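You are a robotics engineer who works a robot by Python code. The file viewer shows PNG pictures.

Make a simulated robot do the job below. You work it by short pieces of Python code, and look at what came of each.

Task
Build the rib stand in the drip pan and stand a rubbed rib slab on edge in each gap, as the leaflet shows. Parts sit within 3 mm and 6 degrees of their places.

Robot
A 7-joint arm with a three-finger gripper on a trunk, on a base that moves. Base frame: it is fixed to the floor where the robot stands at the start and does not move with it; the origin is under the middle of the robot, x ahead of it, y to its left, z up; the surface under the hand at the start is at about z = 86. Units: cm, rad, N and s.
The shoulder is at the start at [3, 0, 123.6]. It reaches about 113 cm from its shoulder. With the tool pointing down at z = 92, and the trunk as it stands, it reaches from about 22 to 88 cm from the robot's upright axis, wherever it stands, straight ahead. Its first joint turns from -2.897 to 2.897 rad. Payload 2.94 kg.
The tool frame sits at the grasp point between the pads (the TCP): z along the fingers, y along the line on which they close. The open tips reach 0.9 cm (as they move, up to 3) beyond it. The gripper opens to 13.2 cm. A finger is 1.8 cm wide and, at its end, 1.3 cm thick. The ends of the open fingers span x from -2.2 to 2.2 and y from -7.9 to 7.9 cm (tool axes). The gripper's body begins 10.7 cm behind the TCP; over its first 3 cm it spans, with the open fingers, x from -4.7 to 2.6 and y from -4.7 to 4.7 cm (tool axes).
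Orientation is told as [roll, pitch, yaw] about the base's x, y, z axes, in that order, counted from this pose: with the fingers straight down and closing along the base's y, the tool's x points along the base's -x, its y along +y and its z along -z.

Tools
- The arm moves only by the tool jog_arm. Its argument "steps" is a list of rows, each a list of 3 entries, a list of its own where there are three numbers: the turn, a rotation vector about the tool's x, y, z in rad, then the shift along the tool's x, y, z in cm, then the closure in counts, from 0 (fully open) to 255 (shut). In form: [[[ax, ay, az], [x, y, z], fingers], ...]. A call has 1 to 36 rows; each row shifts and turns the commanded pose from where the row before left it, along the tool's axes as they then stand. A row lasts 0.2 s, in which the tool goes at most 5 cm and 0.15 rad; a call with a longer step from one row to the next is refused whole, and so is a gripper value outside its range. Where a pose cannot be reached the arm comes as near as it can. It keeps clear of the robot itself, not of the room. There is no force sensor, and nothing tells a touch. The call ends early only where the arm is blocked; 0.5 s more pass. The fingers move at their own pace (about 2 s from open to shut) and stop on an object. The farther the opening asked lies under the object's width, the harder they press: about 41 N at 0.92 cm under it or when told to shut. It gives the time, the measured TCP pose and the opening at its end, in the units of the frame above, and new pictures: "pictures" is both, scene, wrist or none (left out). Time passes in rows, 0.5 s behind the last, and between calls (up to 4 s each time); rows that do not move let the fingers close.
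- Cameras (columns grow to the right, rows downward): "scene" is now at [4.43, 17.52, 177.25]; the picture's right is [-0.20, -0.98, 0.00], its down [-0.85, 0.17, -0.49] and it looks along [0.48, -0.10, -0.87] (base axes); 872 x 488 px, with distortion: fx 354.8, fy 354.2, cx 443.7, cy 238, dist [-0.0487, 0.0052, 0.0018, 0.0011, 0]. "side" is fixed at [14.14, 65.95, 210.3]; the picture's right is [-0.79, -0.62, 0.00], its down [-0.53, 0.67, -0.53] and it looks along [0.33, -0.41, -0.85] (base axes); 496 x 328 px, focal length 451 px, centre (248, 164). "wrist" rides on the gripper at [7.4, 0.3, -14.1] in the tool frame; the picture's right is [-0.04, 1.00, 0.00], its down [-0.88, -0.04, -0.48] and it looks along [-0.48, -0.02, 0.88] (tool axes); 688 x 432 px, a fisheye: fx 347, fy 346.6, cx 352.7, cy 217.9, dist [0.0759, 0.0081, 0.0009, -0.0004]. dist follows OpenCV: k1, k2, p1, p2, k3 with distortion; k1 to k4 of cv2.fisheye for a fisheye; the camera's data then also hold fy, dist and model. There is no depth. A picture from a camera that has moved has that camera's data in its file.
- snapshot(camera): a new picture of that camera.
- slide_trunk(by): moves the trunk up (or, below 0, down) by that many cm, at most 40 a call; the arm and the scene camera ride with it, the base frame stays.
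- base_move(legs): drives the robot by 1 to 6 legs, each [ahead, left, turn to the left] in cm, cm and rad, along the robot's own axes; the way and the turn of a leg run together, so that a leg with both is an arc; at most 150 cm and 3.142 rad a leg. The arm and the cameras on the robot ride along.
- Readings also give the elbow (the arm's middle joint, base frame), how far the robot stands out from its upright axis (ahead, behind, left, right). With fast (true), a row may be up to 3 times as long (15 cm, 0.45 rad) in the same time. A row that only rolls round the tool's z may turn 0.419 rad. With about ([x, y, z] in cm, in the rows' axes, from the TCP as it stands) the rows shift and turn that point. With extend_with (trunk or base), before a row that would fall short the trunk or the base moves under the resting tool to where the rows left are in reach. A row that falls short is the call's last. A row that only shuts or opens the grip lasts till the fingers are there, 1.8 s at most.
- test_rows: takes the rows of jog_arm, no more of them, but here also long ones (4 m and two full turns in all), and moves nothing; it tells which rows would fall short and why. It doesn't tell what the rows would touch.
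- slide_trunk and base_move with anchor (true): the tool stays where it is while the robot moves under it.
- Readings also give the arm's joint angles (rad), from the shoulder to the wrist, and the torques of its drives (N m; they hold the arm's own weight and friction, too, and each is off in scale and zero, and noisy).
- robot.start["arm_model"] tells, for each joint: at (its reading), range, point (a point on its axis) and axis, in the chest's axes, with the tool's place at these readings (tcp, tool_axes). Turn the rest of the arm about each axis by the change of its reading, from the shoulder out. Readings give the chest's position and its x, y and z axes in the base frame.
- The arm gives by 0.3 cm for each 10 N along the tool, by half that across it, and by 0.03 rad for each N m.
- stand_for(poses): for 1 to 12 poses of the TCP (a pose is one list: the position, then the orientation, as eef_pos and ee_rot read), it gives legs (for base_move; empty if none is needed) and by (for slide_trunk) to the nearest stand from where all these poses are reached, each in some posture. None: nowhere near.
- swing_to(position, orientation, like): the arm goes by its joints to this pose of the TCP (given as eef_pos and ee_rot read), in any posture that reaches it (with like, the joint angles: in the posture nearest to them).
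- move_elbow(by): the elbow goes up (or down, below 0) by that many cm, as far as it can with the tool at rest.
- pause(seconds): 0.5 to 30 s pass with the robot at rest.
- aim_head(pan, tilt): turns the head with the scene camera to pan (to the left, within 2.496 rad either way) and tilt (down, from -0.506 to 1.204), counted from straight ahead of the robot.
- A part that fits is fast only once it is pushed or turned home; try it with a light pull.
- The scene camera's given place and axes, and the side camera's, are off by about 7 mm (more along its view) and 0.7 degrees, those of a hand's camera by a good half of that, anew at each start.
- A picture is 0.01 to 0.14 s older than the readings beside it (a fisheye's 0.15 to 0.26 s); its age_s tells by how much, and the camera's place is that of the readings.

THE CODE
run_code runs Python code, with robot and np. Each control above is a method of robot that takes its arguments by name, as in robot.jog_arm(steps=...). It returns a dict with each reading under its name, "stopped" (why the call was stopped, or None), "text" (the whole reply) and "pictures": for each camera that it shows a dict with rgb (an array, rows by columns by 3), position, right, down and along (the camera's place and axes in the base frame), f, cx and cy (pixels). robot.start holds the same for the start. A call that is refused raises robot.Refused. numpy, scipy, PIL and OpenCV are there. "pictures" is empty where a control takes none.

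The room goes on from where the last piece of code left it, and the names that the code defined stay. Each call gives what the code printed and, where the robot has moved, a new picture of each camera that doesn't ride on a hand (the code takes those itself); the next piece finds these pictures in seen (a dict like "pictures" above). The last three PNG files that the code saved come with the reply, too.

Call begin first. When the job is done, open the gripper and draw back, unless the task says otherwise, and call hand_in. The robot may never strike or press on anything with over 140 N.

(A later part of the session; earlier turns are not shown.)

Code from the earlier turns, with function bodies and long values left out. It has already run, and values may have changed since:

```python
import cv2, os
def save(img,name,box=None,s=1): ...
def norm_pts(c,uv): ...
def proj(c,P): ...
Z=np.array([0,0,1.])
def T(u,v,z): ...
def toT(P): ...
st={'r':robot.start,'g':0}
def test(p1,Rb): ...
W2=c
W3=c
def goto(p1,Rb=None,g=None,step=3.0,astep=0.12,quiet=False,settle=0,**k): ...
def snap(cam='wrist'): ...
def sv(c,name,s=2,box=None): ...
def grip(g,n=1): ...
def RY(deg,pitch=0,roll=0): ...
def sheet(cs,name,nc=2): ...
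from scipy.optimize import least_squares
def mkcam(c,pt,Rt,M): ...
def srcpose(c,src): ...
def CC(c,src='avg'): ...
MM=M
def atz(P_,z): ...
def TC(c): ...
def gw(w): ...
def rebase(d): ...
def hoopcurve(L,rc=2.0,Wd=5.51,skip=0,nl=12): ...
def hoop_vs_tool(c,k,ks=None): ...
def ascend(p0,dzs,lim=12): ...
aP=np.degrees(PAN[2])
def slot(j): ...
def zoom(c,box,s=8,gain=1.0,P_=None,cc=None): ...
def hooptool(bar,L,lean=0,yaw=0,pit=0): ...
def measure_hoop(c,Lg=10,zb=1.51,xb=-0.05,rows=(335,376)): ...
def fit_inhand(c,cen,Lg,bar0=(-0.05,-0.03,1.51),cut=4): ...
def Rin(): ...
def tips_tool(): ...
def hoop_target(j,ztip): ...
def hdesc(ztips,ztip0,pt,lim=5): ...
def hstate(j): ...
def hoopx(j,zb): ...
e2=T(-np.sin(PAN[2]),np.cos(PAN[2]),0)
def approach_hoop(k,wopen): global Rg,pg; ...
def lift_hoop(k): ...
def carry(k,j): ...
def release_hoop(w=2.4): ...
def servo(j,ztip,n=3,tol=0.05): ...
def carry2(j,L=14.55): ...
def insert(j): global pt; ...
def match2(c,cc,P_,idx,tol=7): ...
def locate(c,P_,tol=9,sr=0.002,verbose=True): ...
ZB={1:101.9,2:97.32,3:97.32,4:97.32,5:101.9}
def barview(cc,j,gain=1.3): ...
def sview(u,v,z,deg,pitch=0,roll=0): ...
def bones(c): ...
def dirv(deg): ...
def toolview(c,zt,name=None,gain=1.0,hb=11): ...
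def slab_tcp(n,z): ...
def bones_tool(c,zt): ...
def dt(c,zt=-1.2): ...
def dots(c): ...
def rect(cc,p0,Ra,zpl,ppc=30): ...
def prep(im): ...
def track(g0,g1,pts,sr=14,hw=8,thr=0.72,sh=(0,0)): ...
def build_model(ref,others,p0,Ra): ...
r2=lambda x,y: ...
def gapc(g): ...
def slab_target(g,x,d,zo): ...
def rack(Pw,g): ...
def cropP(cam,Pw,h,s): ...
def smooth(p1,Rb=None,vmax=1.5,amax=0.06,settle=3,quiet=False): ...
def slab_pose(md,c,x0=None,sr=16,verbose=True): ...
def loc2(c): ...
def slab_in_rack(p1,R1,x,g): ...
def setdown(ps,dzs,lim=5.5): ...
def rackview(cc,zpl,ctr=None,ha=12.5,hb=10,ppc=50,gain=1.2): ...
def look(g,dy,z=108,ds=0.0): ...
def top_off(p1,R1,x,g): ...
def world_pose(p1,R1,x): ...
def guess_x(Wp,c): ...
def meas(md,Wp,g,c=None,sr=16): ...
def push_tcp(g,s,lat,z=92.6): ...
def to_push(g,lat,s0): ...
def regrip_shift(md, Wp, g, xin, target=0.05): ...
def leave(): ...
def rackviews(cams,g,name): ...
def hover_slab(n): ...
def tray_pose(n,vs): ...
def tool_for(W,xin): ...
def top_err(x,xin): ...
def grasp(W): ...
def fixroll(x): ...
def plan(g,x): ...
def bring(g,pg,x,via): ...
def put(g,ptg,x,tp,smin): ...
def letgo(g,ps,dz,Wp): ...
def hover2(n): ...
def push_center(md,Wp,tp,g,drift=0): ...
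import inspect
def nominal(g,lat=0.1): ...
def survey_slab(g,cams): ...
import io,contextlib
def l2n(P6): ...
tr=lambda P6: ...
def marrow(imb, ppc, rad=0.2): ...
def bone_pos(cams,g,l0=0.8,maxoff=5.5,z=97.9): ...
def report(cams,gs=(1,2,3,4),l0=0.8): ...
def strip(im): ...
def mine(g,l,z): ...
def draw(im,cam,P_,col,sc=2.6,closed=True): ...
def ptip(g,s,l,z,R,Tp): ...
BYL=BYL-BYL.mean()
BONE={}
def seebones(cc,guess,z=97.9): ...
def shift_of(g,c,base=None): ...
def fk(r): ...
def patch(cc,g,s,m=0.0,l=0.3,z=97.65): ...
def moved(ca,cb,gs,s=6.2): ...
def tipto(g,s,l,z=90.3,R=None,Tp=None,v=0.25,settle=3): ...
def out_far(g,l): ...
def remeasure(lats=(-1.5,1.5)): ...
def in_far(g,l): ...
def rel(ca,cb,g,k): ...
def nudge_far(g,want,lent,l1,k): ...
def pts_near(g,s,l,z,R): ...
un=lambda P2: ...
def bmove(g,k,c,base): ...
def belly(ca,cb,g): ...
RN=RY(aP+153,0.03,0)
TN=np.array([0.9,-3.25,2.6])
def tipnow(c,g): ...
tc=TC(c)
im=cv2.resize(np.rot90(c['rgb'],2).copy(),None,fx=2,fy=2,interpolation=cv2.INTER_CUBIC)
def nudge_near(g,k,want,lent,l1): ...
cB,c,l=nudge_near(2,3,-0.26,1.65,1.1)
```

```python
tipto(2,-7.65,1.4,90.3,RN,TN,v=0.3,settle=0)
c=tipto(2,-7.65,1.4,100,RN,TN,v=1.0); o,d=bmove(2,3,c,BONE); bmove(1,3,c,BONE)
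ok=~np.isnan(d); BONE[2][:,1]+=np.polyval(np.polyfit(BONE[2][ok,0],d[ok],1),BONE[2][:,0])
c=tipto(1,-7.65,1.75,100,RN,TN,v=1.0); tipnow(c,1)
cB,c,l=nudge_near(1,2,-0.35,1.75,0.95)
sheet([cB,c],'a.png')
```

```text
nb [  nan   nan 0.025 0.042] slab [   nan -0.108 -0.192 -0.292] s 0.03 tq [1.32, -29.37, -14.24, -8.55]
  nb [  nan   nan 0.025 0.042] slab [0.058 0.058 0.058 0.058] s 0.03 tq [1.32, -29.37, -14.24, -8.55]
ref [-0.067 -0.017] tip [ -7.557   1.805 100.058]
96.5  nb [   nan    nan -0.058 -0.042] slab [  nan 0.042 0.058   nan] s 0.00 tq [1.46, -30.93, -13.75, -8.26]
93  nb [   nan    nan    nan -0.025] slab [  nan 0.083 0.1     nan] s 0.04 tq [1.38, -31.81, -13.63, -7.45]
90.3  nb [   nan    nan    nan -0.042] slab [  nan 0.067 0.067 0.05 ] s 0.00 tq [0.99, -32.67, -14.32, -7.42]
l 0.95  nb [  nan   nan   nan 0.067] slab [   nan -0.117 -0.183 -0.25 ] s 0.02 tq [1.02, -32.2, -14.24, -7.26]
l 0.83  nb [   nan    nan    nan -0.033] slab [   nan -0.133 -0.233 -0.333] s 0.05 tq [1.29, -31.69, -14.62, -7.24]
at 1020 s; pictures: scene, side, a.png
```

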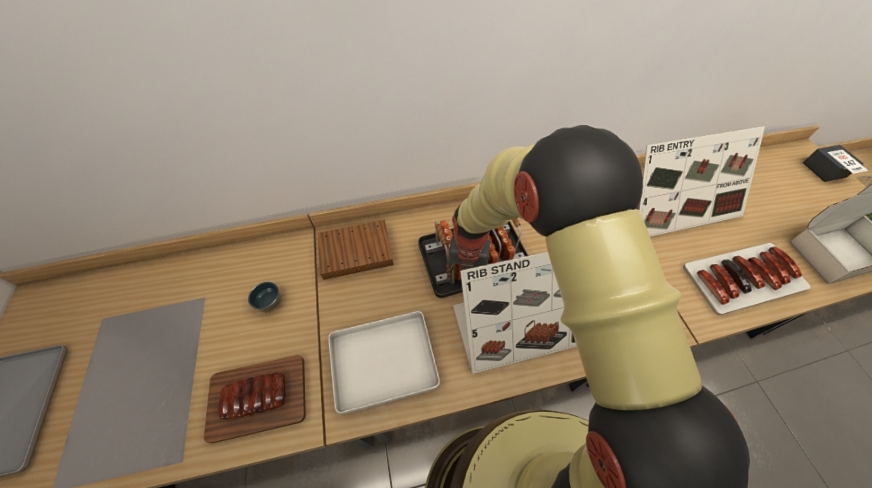

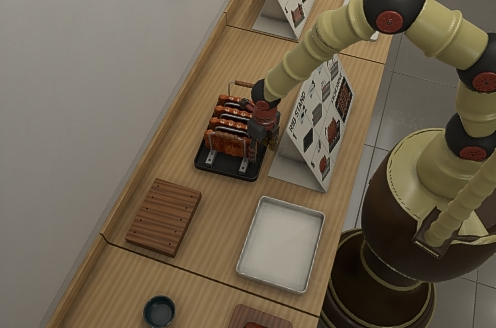

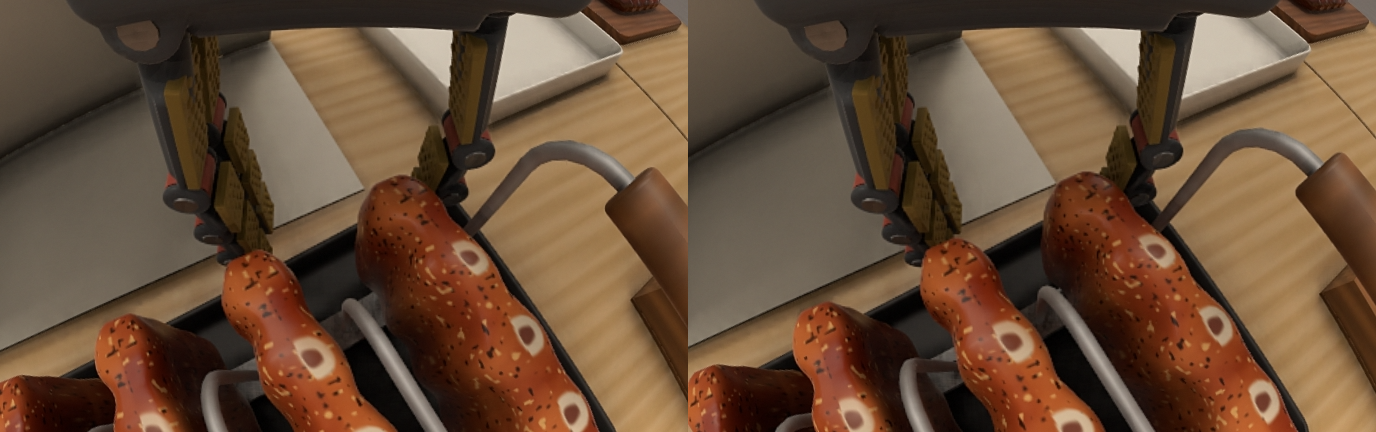

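```python
tipto(1,-7.65,1.5,90.3,RN,TN,v=0.3,settle=0)
tipto(1,-7.65,1.5,105,RN,TN,v=1.2,settle=0)
smooth(T(68,-20,112),RY(aP+140),vmax=2,settle=0,quiet=True)
goto(None,RY(aP+70),astep=0.14,quiet=True); goto(None,RY(aP),astep=0.14,quiet=True); grip(0)
cams=remeasure((2.5,0,-2.5))
def hoopviews():
    with contextlib.redirect_stdout(io.StringIO()): hv={j:look(2,(3-j)*4.912-2.456) for j in (5,4,3,2,1)}
    save(np.hstack([barview(hv[j],j) for j in range(1,6)]),'b.png'); return hv
hv=hoopviews()
save(rackview(cams[1],97.9),'a.png')
```

```text
gap 1 lat [0.453 0.597 0.691 0.52 ] off: centre 0.08 far 0.13 near 0.02 yaw 0.6 along -0.00
gap 2 lat [0.437 0.552 0.654 0.492] off: centre 0.05 far 0.11 near -0.01 yaw 0.6 along 0.03
gap 3 lat [0.442 0.592 0.755 0.645] off: centre 0.12 far 0.07 near 0.16 yaw -0.4 along -0.04
gap 4 lat [0.439 0.544 0.677 0.567] off: centre 0.07 far 0.08 near 0.06 yaw 0.1 along 0.09
at 1046 s; pictures: scene, side, b.png, a.png
```

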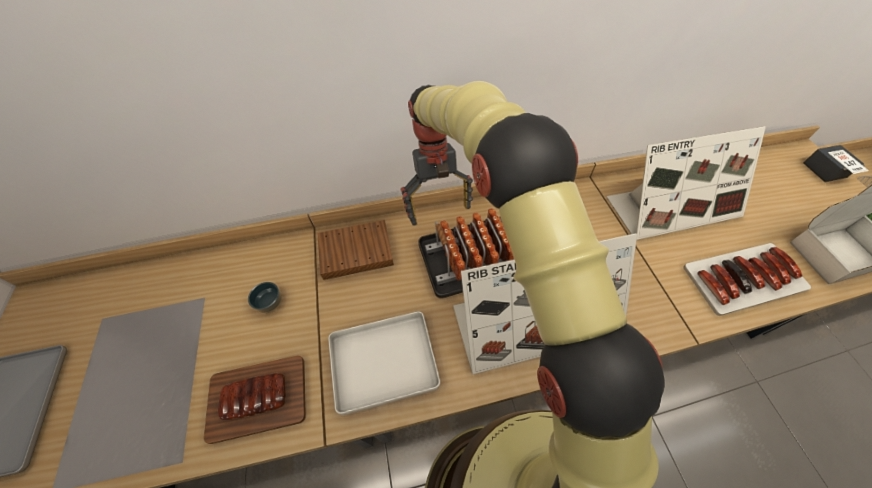

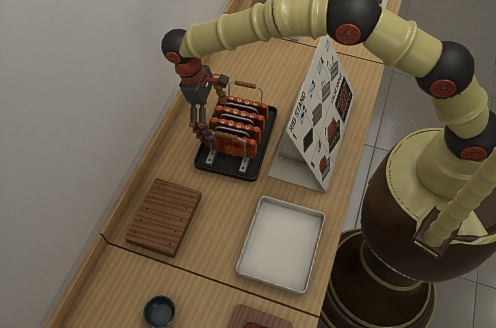

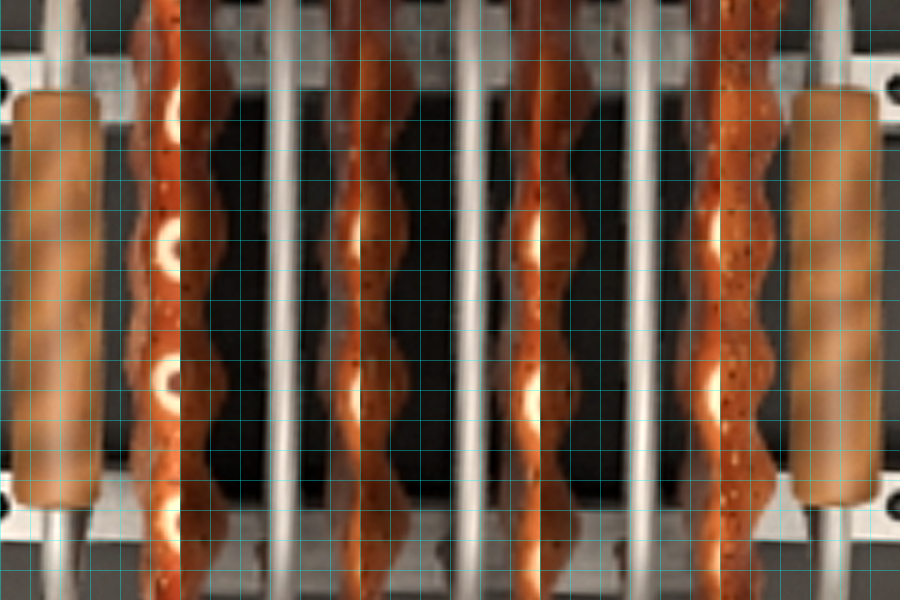

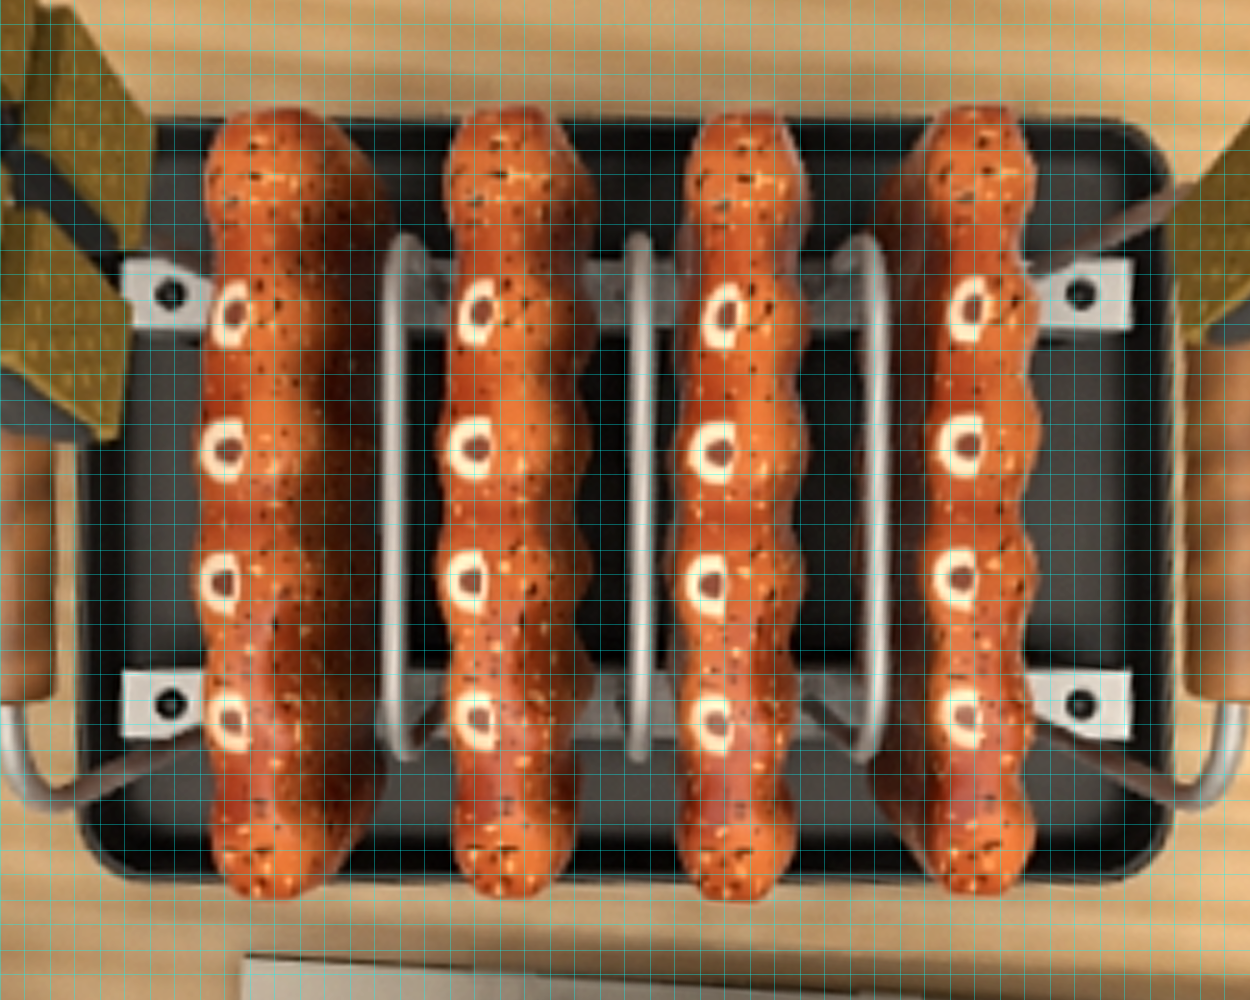

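```python
RH=RY(aP)
def upright(j,lean):
    grip(gw(3.4))
    goto(atz(slot(j)+lean*e2,108),RH,settle=1,quiet=True)
    smooth(atz(slot(j)+lean*e2,103.0),vmax=1.2,settle=4,quiet=True)
    c1=snap(); p1,R1=loc2(c1); rebase(0.8*(p1-c1['cmd'][0]))
    smooth(atz(slot(j),103.0),vmax=0.25,settle=3,quiet=True)
    print(grip(gw(2.1)),grip(gw(1.62),3))
    c2=snap(); k2=mkcam(c2,*loc2(c2),MM)
    print(grip(gw(3.4),3))
    c3=snap(); k3=mkcam(c3,*loc2(c3),MM)
    smooth(atz(slot(j),108),vmax=1.5,settle=0,quiet=True); grip(0)
    k4=look(2,(3-j)*4.912-2.456)
    return np.hstack([barview(k,j) for k in (mkcam(c1,p1,R1,MM),k2,k3,k4)]),c2
im,c2=upright(1,0.5); save(im,'b.png'); sv(c2,'a.png')
```

```text
loc2 [0 7] shift [ 0.1    0.068 -0.023] vs cmd [ 0.222  0.219 -0.038]
2.08 1.61
loc2 [7] shift [-0.056 -0.039 -0.002] vs cmd [-0.154  0.065  0.074]
3.4
loc2 [7] shift [-0.011 -0.012 -0.   ] vs cmd [-0.085  0.079  0.072]
loc2 [0 7] shift [ 0.018  0.047 -0.019] vs cmd [-0.073  0.053  0.072]
at 1062 s; pictures: scene, side, b.png, a.png
```

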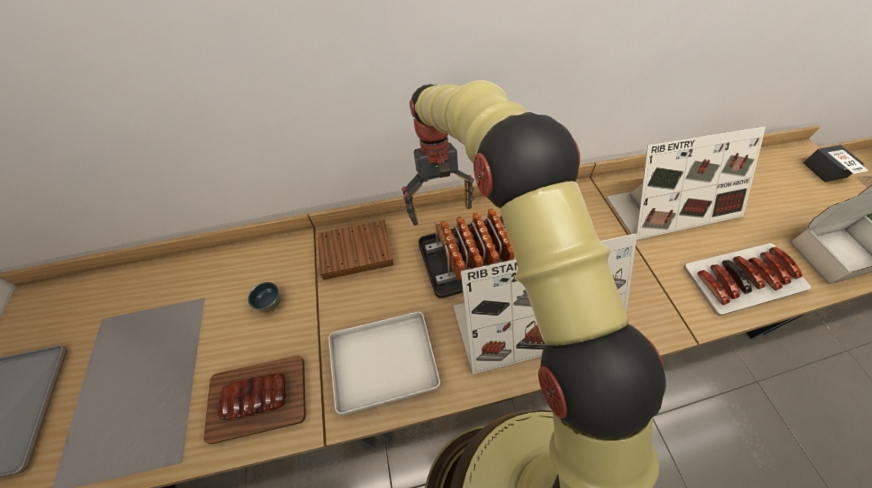

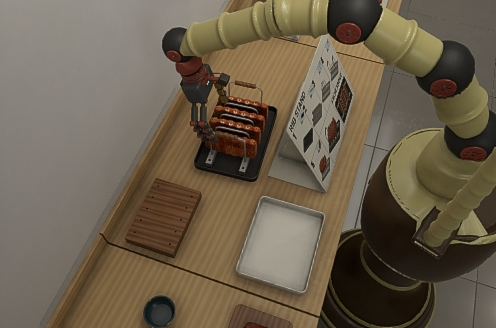

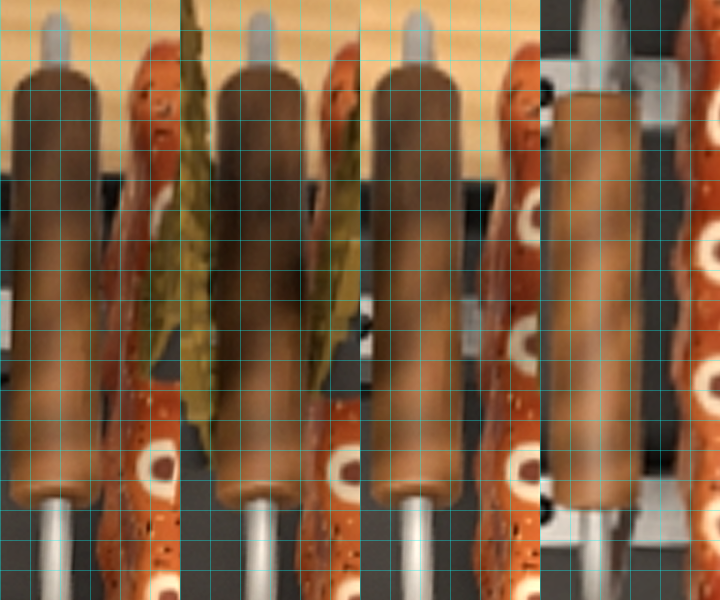

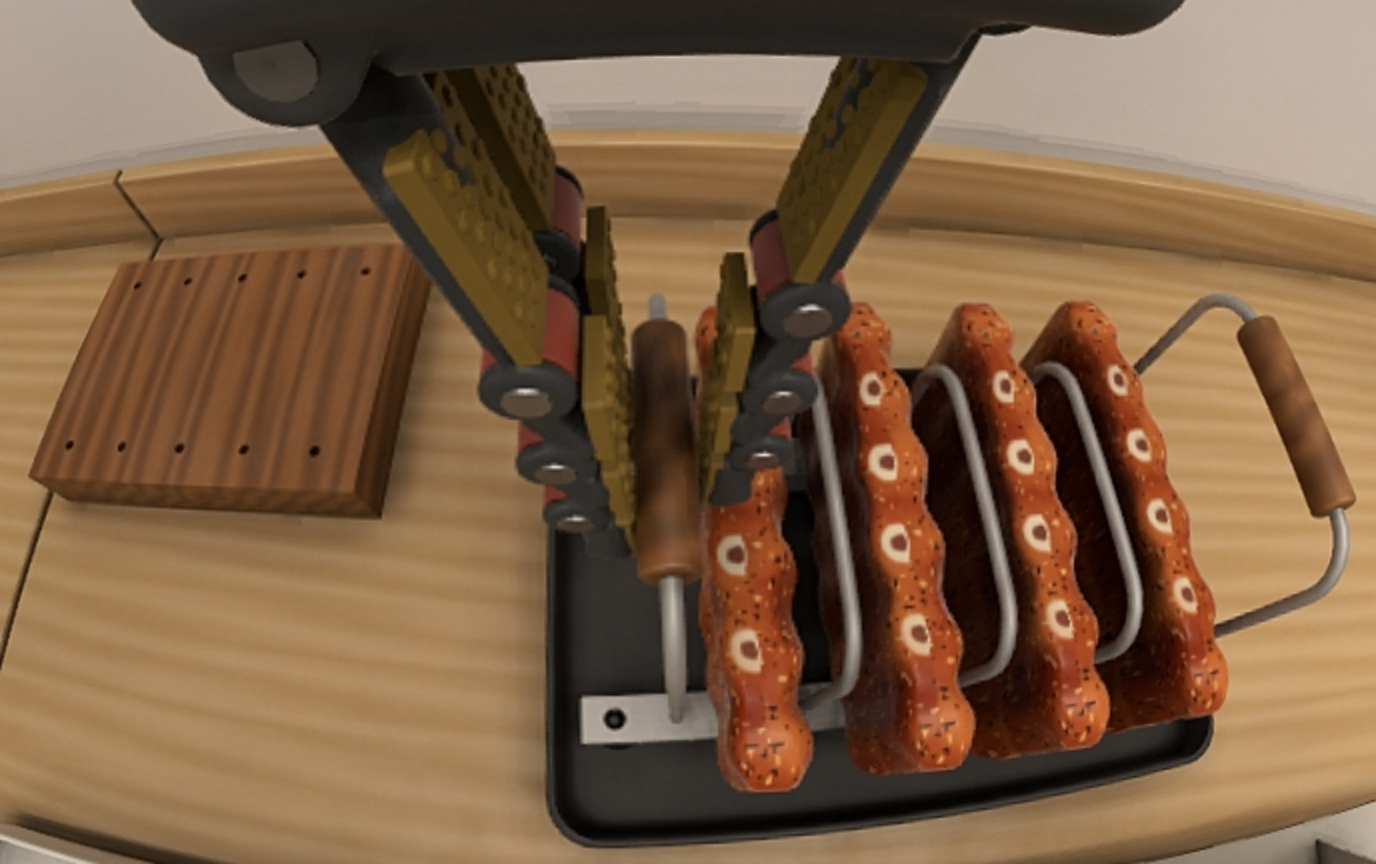

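```python
save(np.rot90(W3['rgb'],2).copy(),'a.png',(300,175,500,335),7)
print(toT(W3['position']),toT(W2['position']))
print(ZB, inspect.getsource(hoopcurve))
```

```text
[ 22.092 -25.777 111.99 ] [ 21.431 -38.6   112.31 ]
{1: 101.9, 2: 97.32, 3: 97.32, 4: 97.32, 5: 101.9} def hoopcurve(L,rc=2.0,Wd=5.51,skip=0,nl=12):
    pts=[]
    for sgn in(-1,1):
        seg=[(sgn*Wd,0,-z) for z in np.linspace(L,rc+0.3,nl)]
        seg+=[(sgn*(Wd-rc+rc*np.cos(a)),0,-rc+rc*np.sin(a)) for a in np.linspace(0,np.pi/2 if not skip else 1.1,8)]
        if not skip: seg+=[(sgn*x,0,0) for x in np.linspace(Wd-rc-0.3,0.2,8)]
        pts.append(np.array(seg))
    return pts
at 1062 s; pictures: a.png
```

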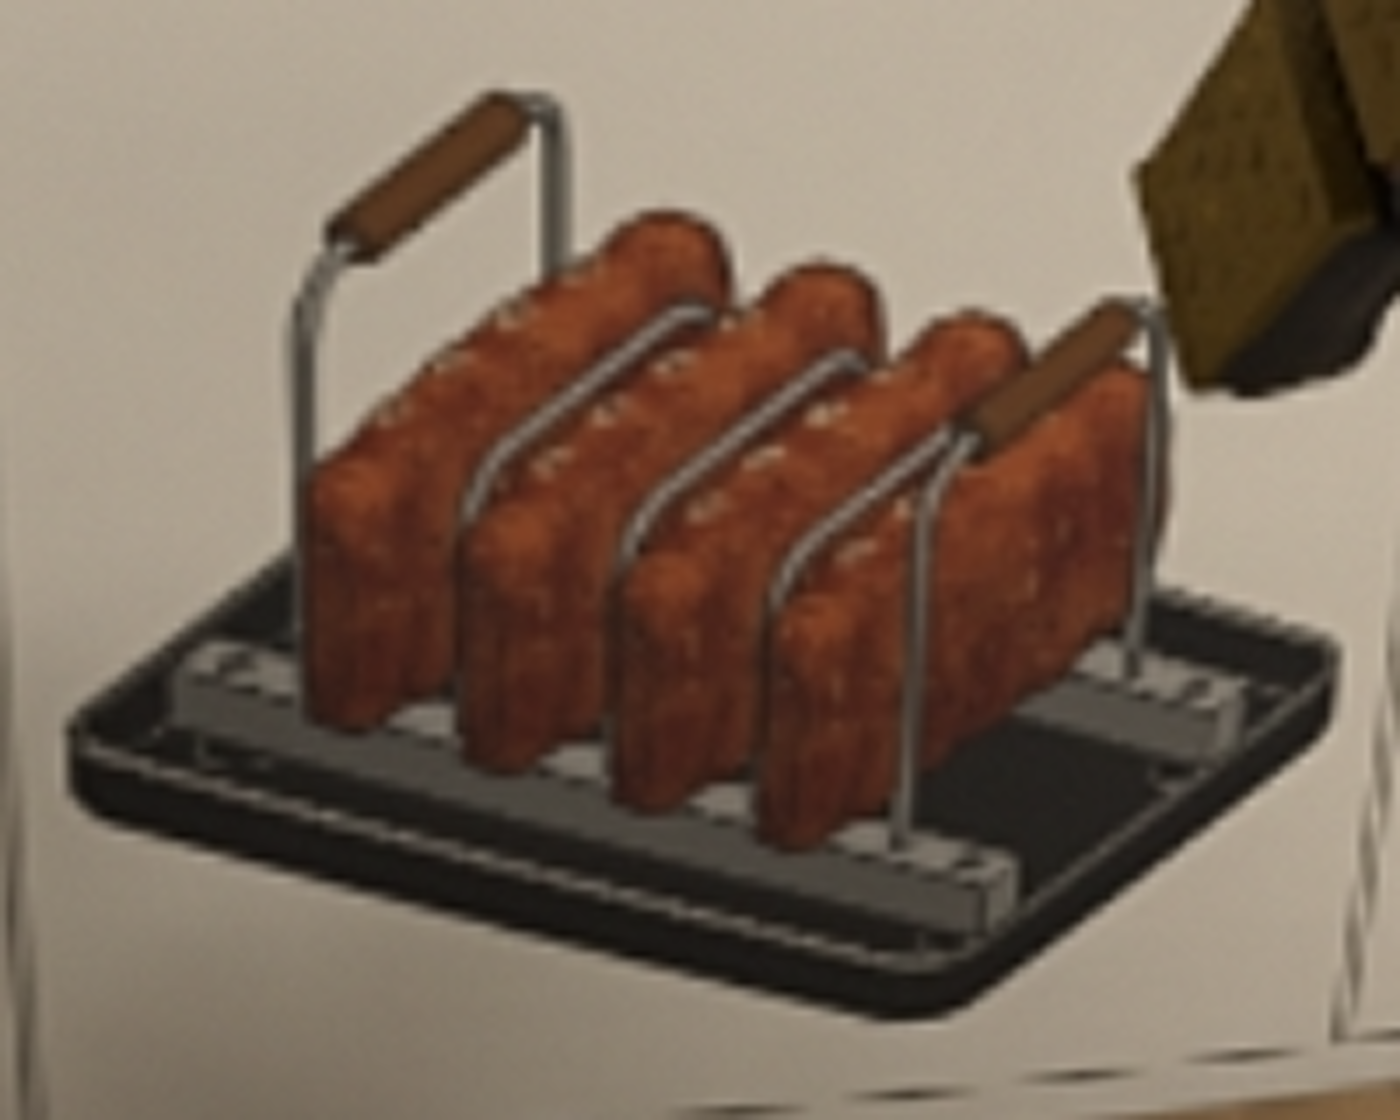

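```python
def l3n(P7):
    P7=np.array(P7,float); X=300+(P7[:,0]+0.5)/7-0.5; Y=175+(P7[:,1]+0.5)/7-0.5
    return norm_pts(W3,np.c_[687-X,431-Y])
bs=[-4.39,-1.63,1.02,3.68]; bl=0.49+BYL[::-1]
X3=[(-12.23,-5.51,89.05),(12.23,-5.51,89.05),(12.23,5.51,89.05),(9.824,-5.51,89.05),(9.824,5.51,89.05)]; U2=[(232,661),(968,862),(1196,688),(900,840),(1131,668)]
for g,L in {1:[(393,410),(452,363),(511,314)],2:[(549,460),(608,413),(672,362),(732,318)],3:[(706,507),(764,458),(826,412),(882,372)],4:[(853,548),(908,505)]}.items():
    for i,q in enumerate(L): X3.append(((g-2.5)*4.912-bl[i],bs[i],97.9)); U2.append(q)
X3=np.array(X3)-[0,0,93]; N2=l3n(U2)
def pj(p,X): 
    a=X@p[:6].reshape(2,3).T+p[6:8]; return a/(1+a@p[8:10])[:,None]
A0=np.linalg.lstsq(np.c_[X3,np.ones(len(X3))],N2,rcond=None)[0]
s=least_squares(lambda p:((pj(p,X3)-N2)*347).ravel(),np.r_[A0[:3].T.ravel(),A0[3],0,0],loss='soft_l1',f_scale=0.3); print('res px',np.abs(s.fun).mean(),np.abs(s.fun).max())
im=cv2.resize(np.rot90(W3['rgb'],2)[175:335,300:500].copy(),None,fx=7,fy=7,interpolation=cv2.INTER_CUBIC)
def to7(X):
    n_=pj(s.x,np.array(X)-[0,0,93]); Pw=W3['position']+n_[:,:1]*np.array(W3['right'])+n_[:,1:]*np.array(W3['down'])+np.array(W3['along']); uv=proj(W3,Pw)
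    return np.c_[(687-uv[:,0]-300+0.5)*7-0.5,(431-uv[:,1]-175+0.5)*7-0.5]
for j in range(1,6):
    for seg in hoopcurve(ZB[j]-89.05):
        for q in to7(np.c_[np.full(len(seg),(j-3)*4.912),seg[:,0],ZB[j]+seg[:,2]]): cv2.circle(im,tuple(np.int32(np.round(q))),2,(0,255,0),-1)
for q in to7(X3+[0,0,93]): cv2.circle(im,tuple(np.int32(np.round(q))),3,(0,128,255),-1)
print('px per cm in z',np.linalg.norm(np.diff(to7([(0,0,97),(0,0,98)]),axis=0)))
save(im,'a.png')
```

```text
res px 0.2451085723236203 0.713310115443629
px per cm in z 31.085347906518336
at 1062 s; pictures: a.png
```

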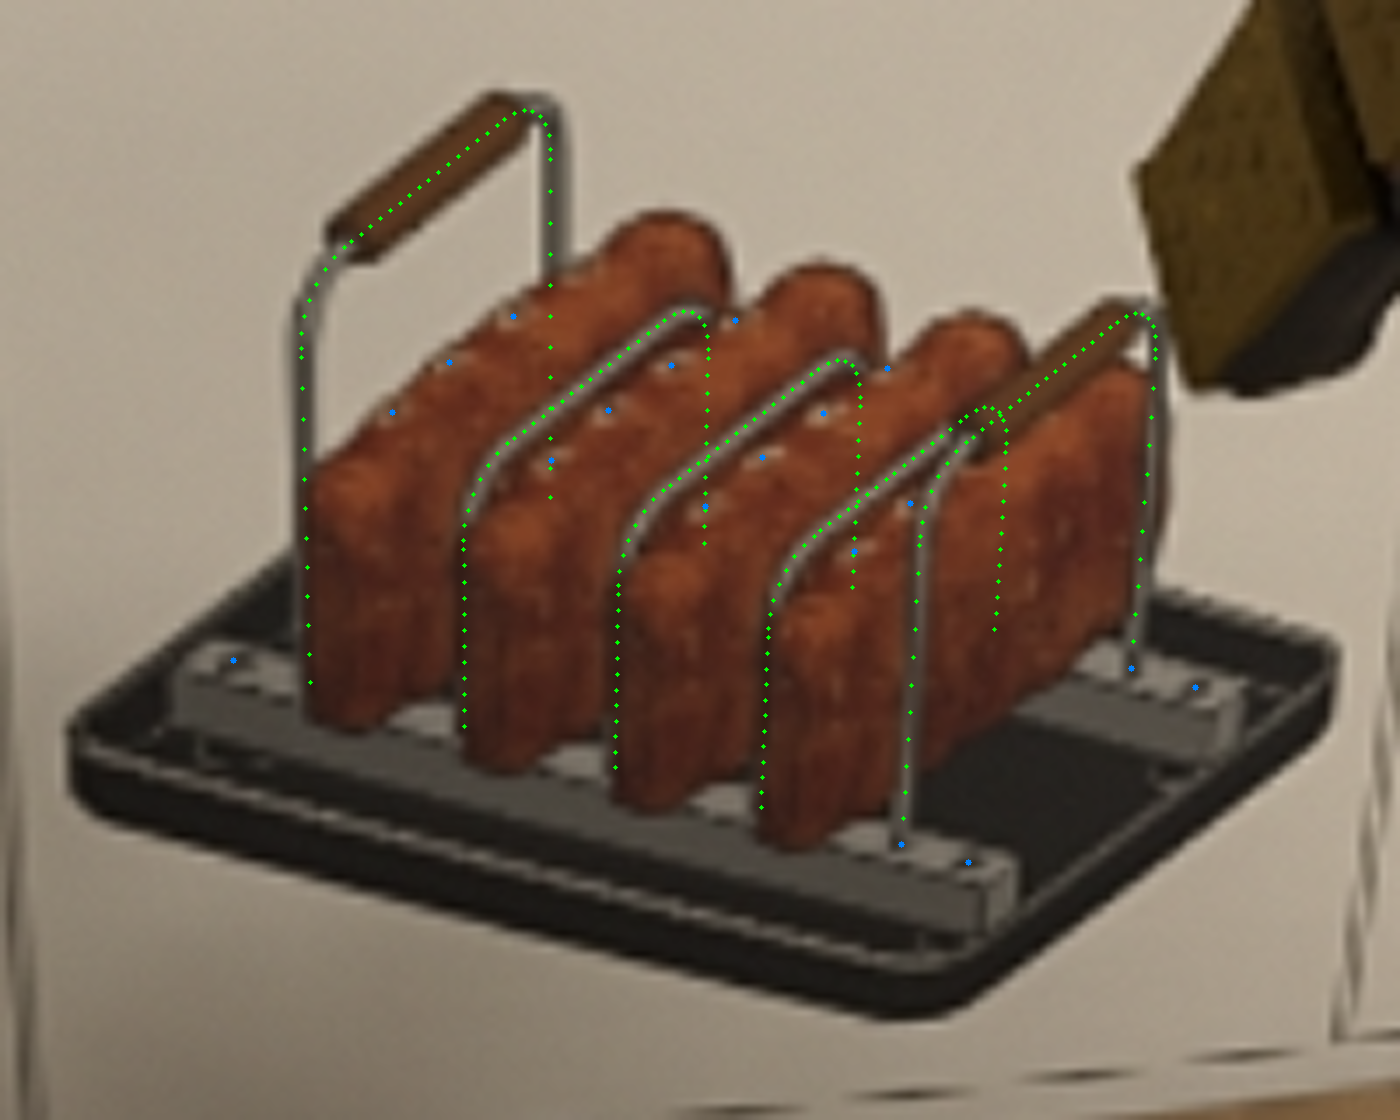

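```python
cams=remeasure((2.5,0,-2.5))
goto(T(66,-22,122),RY(aP,0.2),quiet=True,settle=3); cF=snap(); sv(cF,'a.png')
goto(T(60,12,125),RY(0),settle=2)
robot.pause(seconds=3)
d1=snap('side'); d0=robot.start['pictures']['side']
save(np.hstack([d0['rgb'],d1['rgb']]),'b.png',None,2)
print(st['r']['grip_width'])
```

```text
gap 1 lat [0.462 0.589 0.705 0.545] off: centre 0.09 far 0.13 near 0.05 yaw 0.4 along -0.01
gap 2 lat [0.451 0.572 0.667 0.494] off: centre 0.06 far 0.13 near -0.01 yaw 0.7 along 0.03
gap 3 lat [0.456 0.606 0.774 0.67 ] off: centre 0.13 far 0.08 near 0.18 yaw -0.5 along -0.05
gap 4 lat [0.448 0.558 0.697 0.581] off: centre 0.08 far 0.09 near 0.08 yaw 0.1 along 0.09
T [ 60.037  11.998 125.   ] err [ 0.037 -0.002  0.   ] rerr [-0.     0.003  0.002] w 13.23 tq [1.13, -36.94, -15.81, -11.49, 0.4, -0.28, -0.24] chest 123.69
13.23
at 1076 s; pictures: scene, side, a.png, b.png
```

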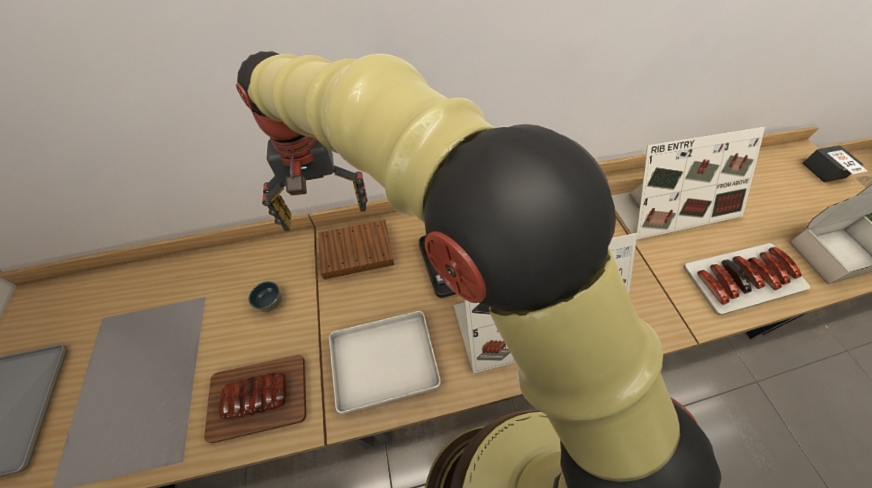

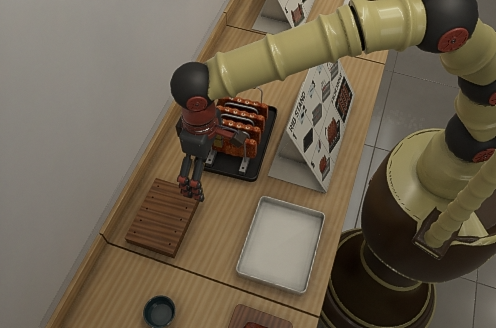

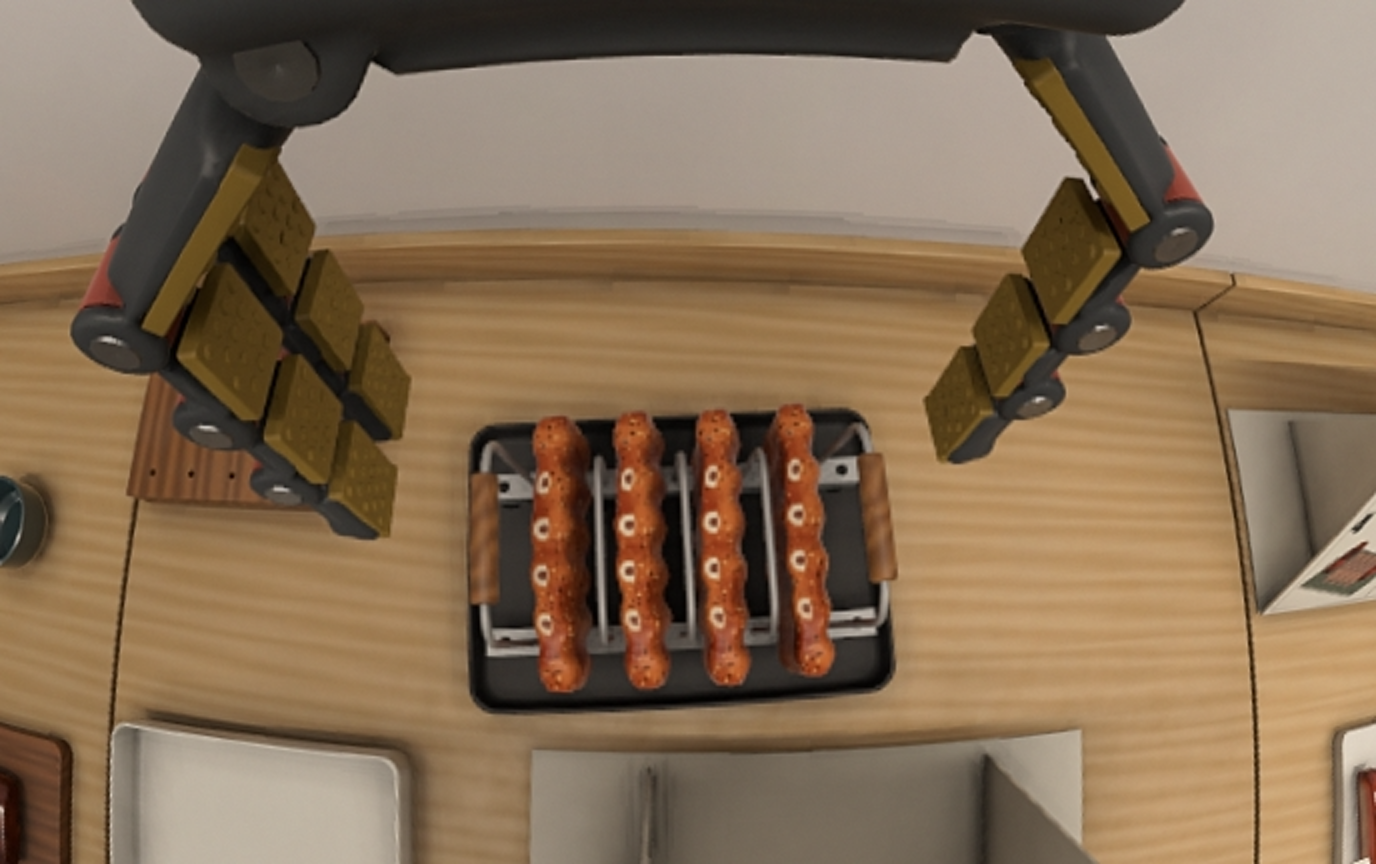

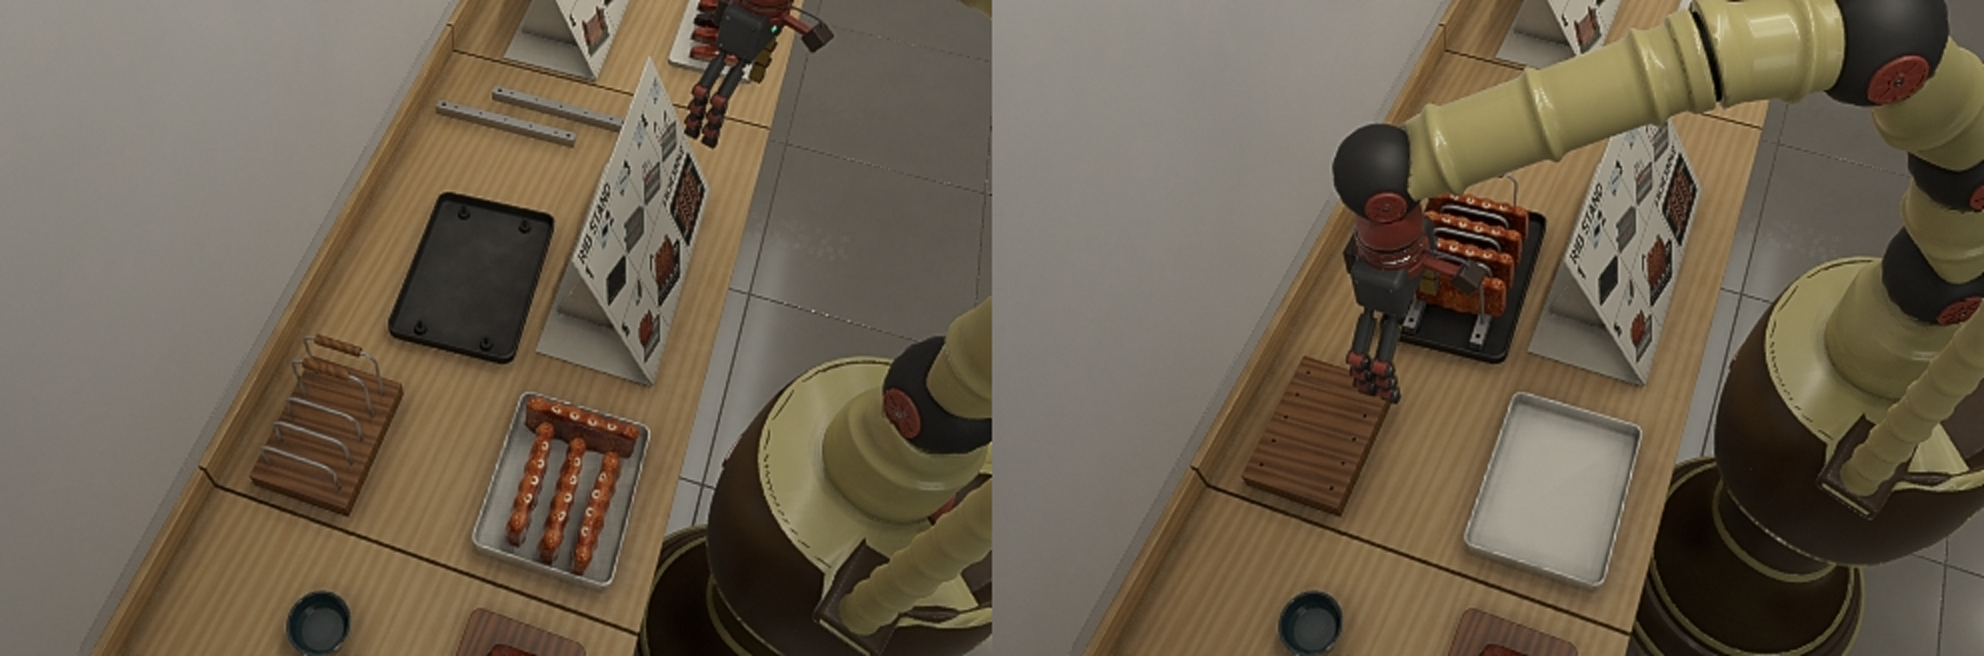

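Request:
hand_in()

```text
Handed in.
```

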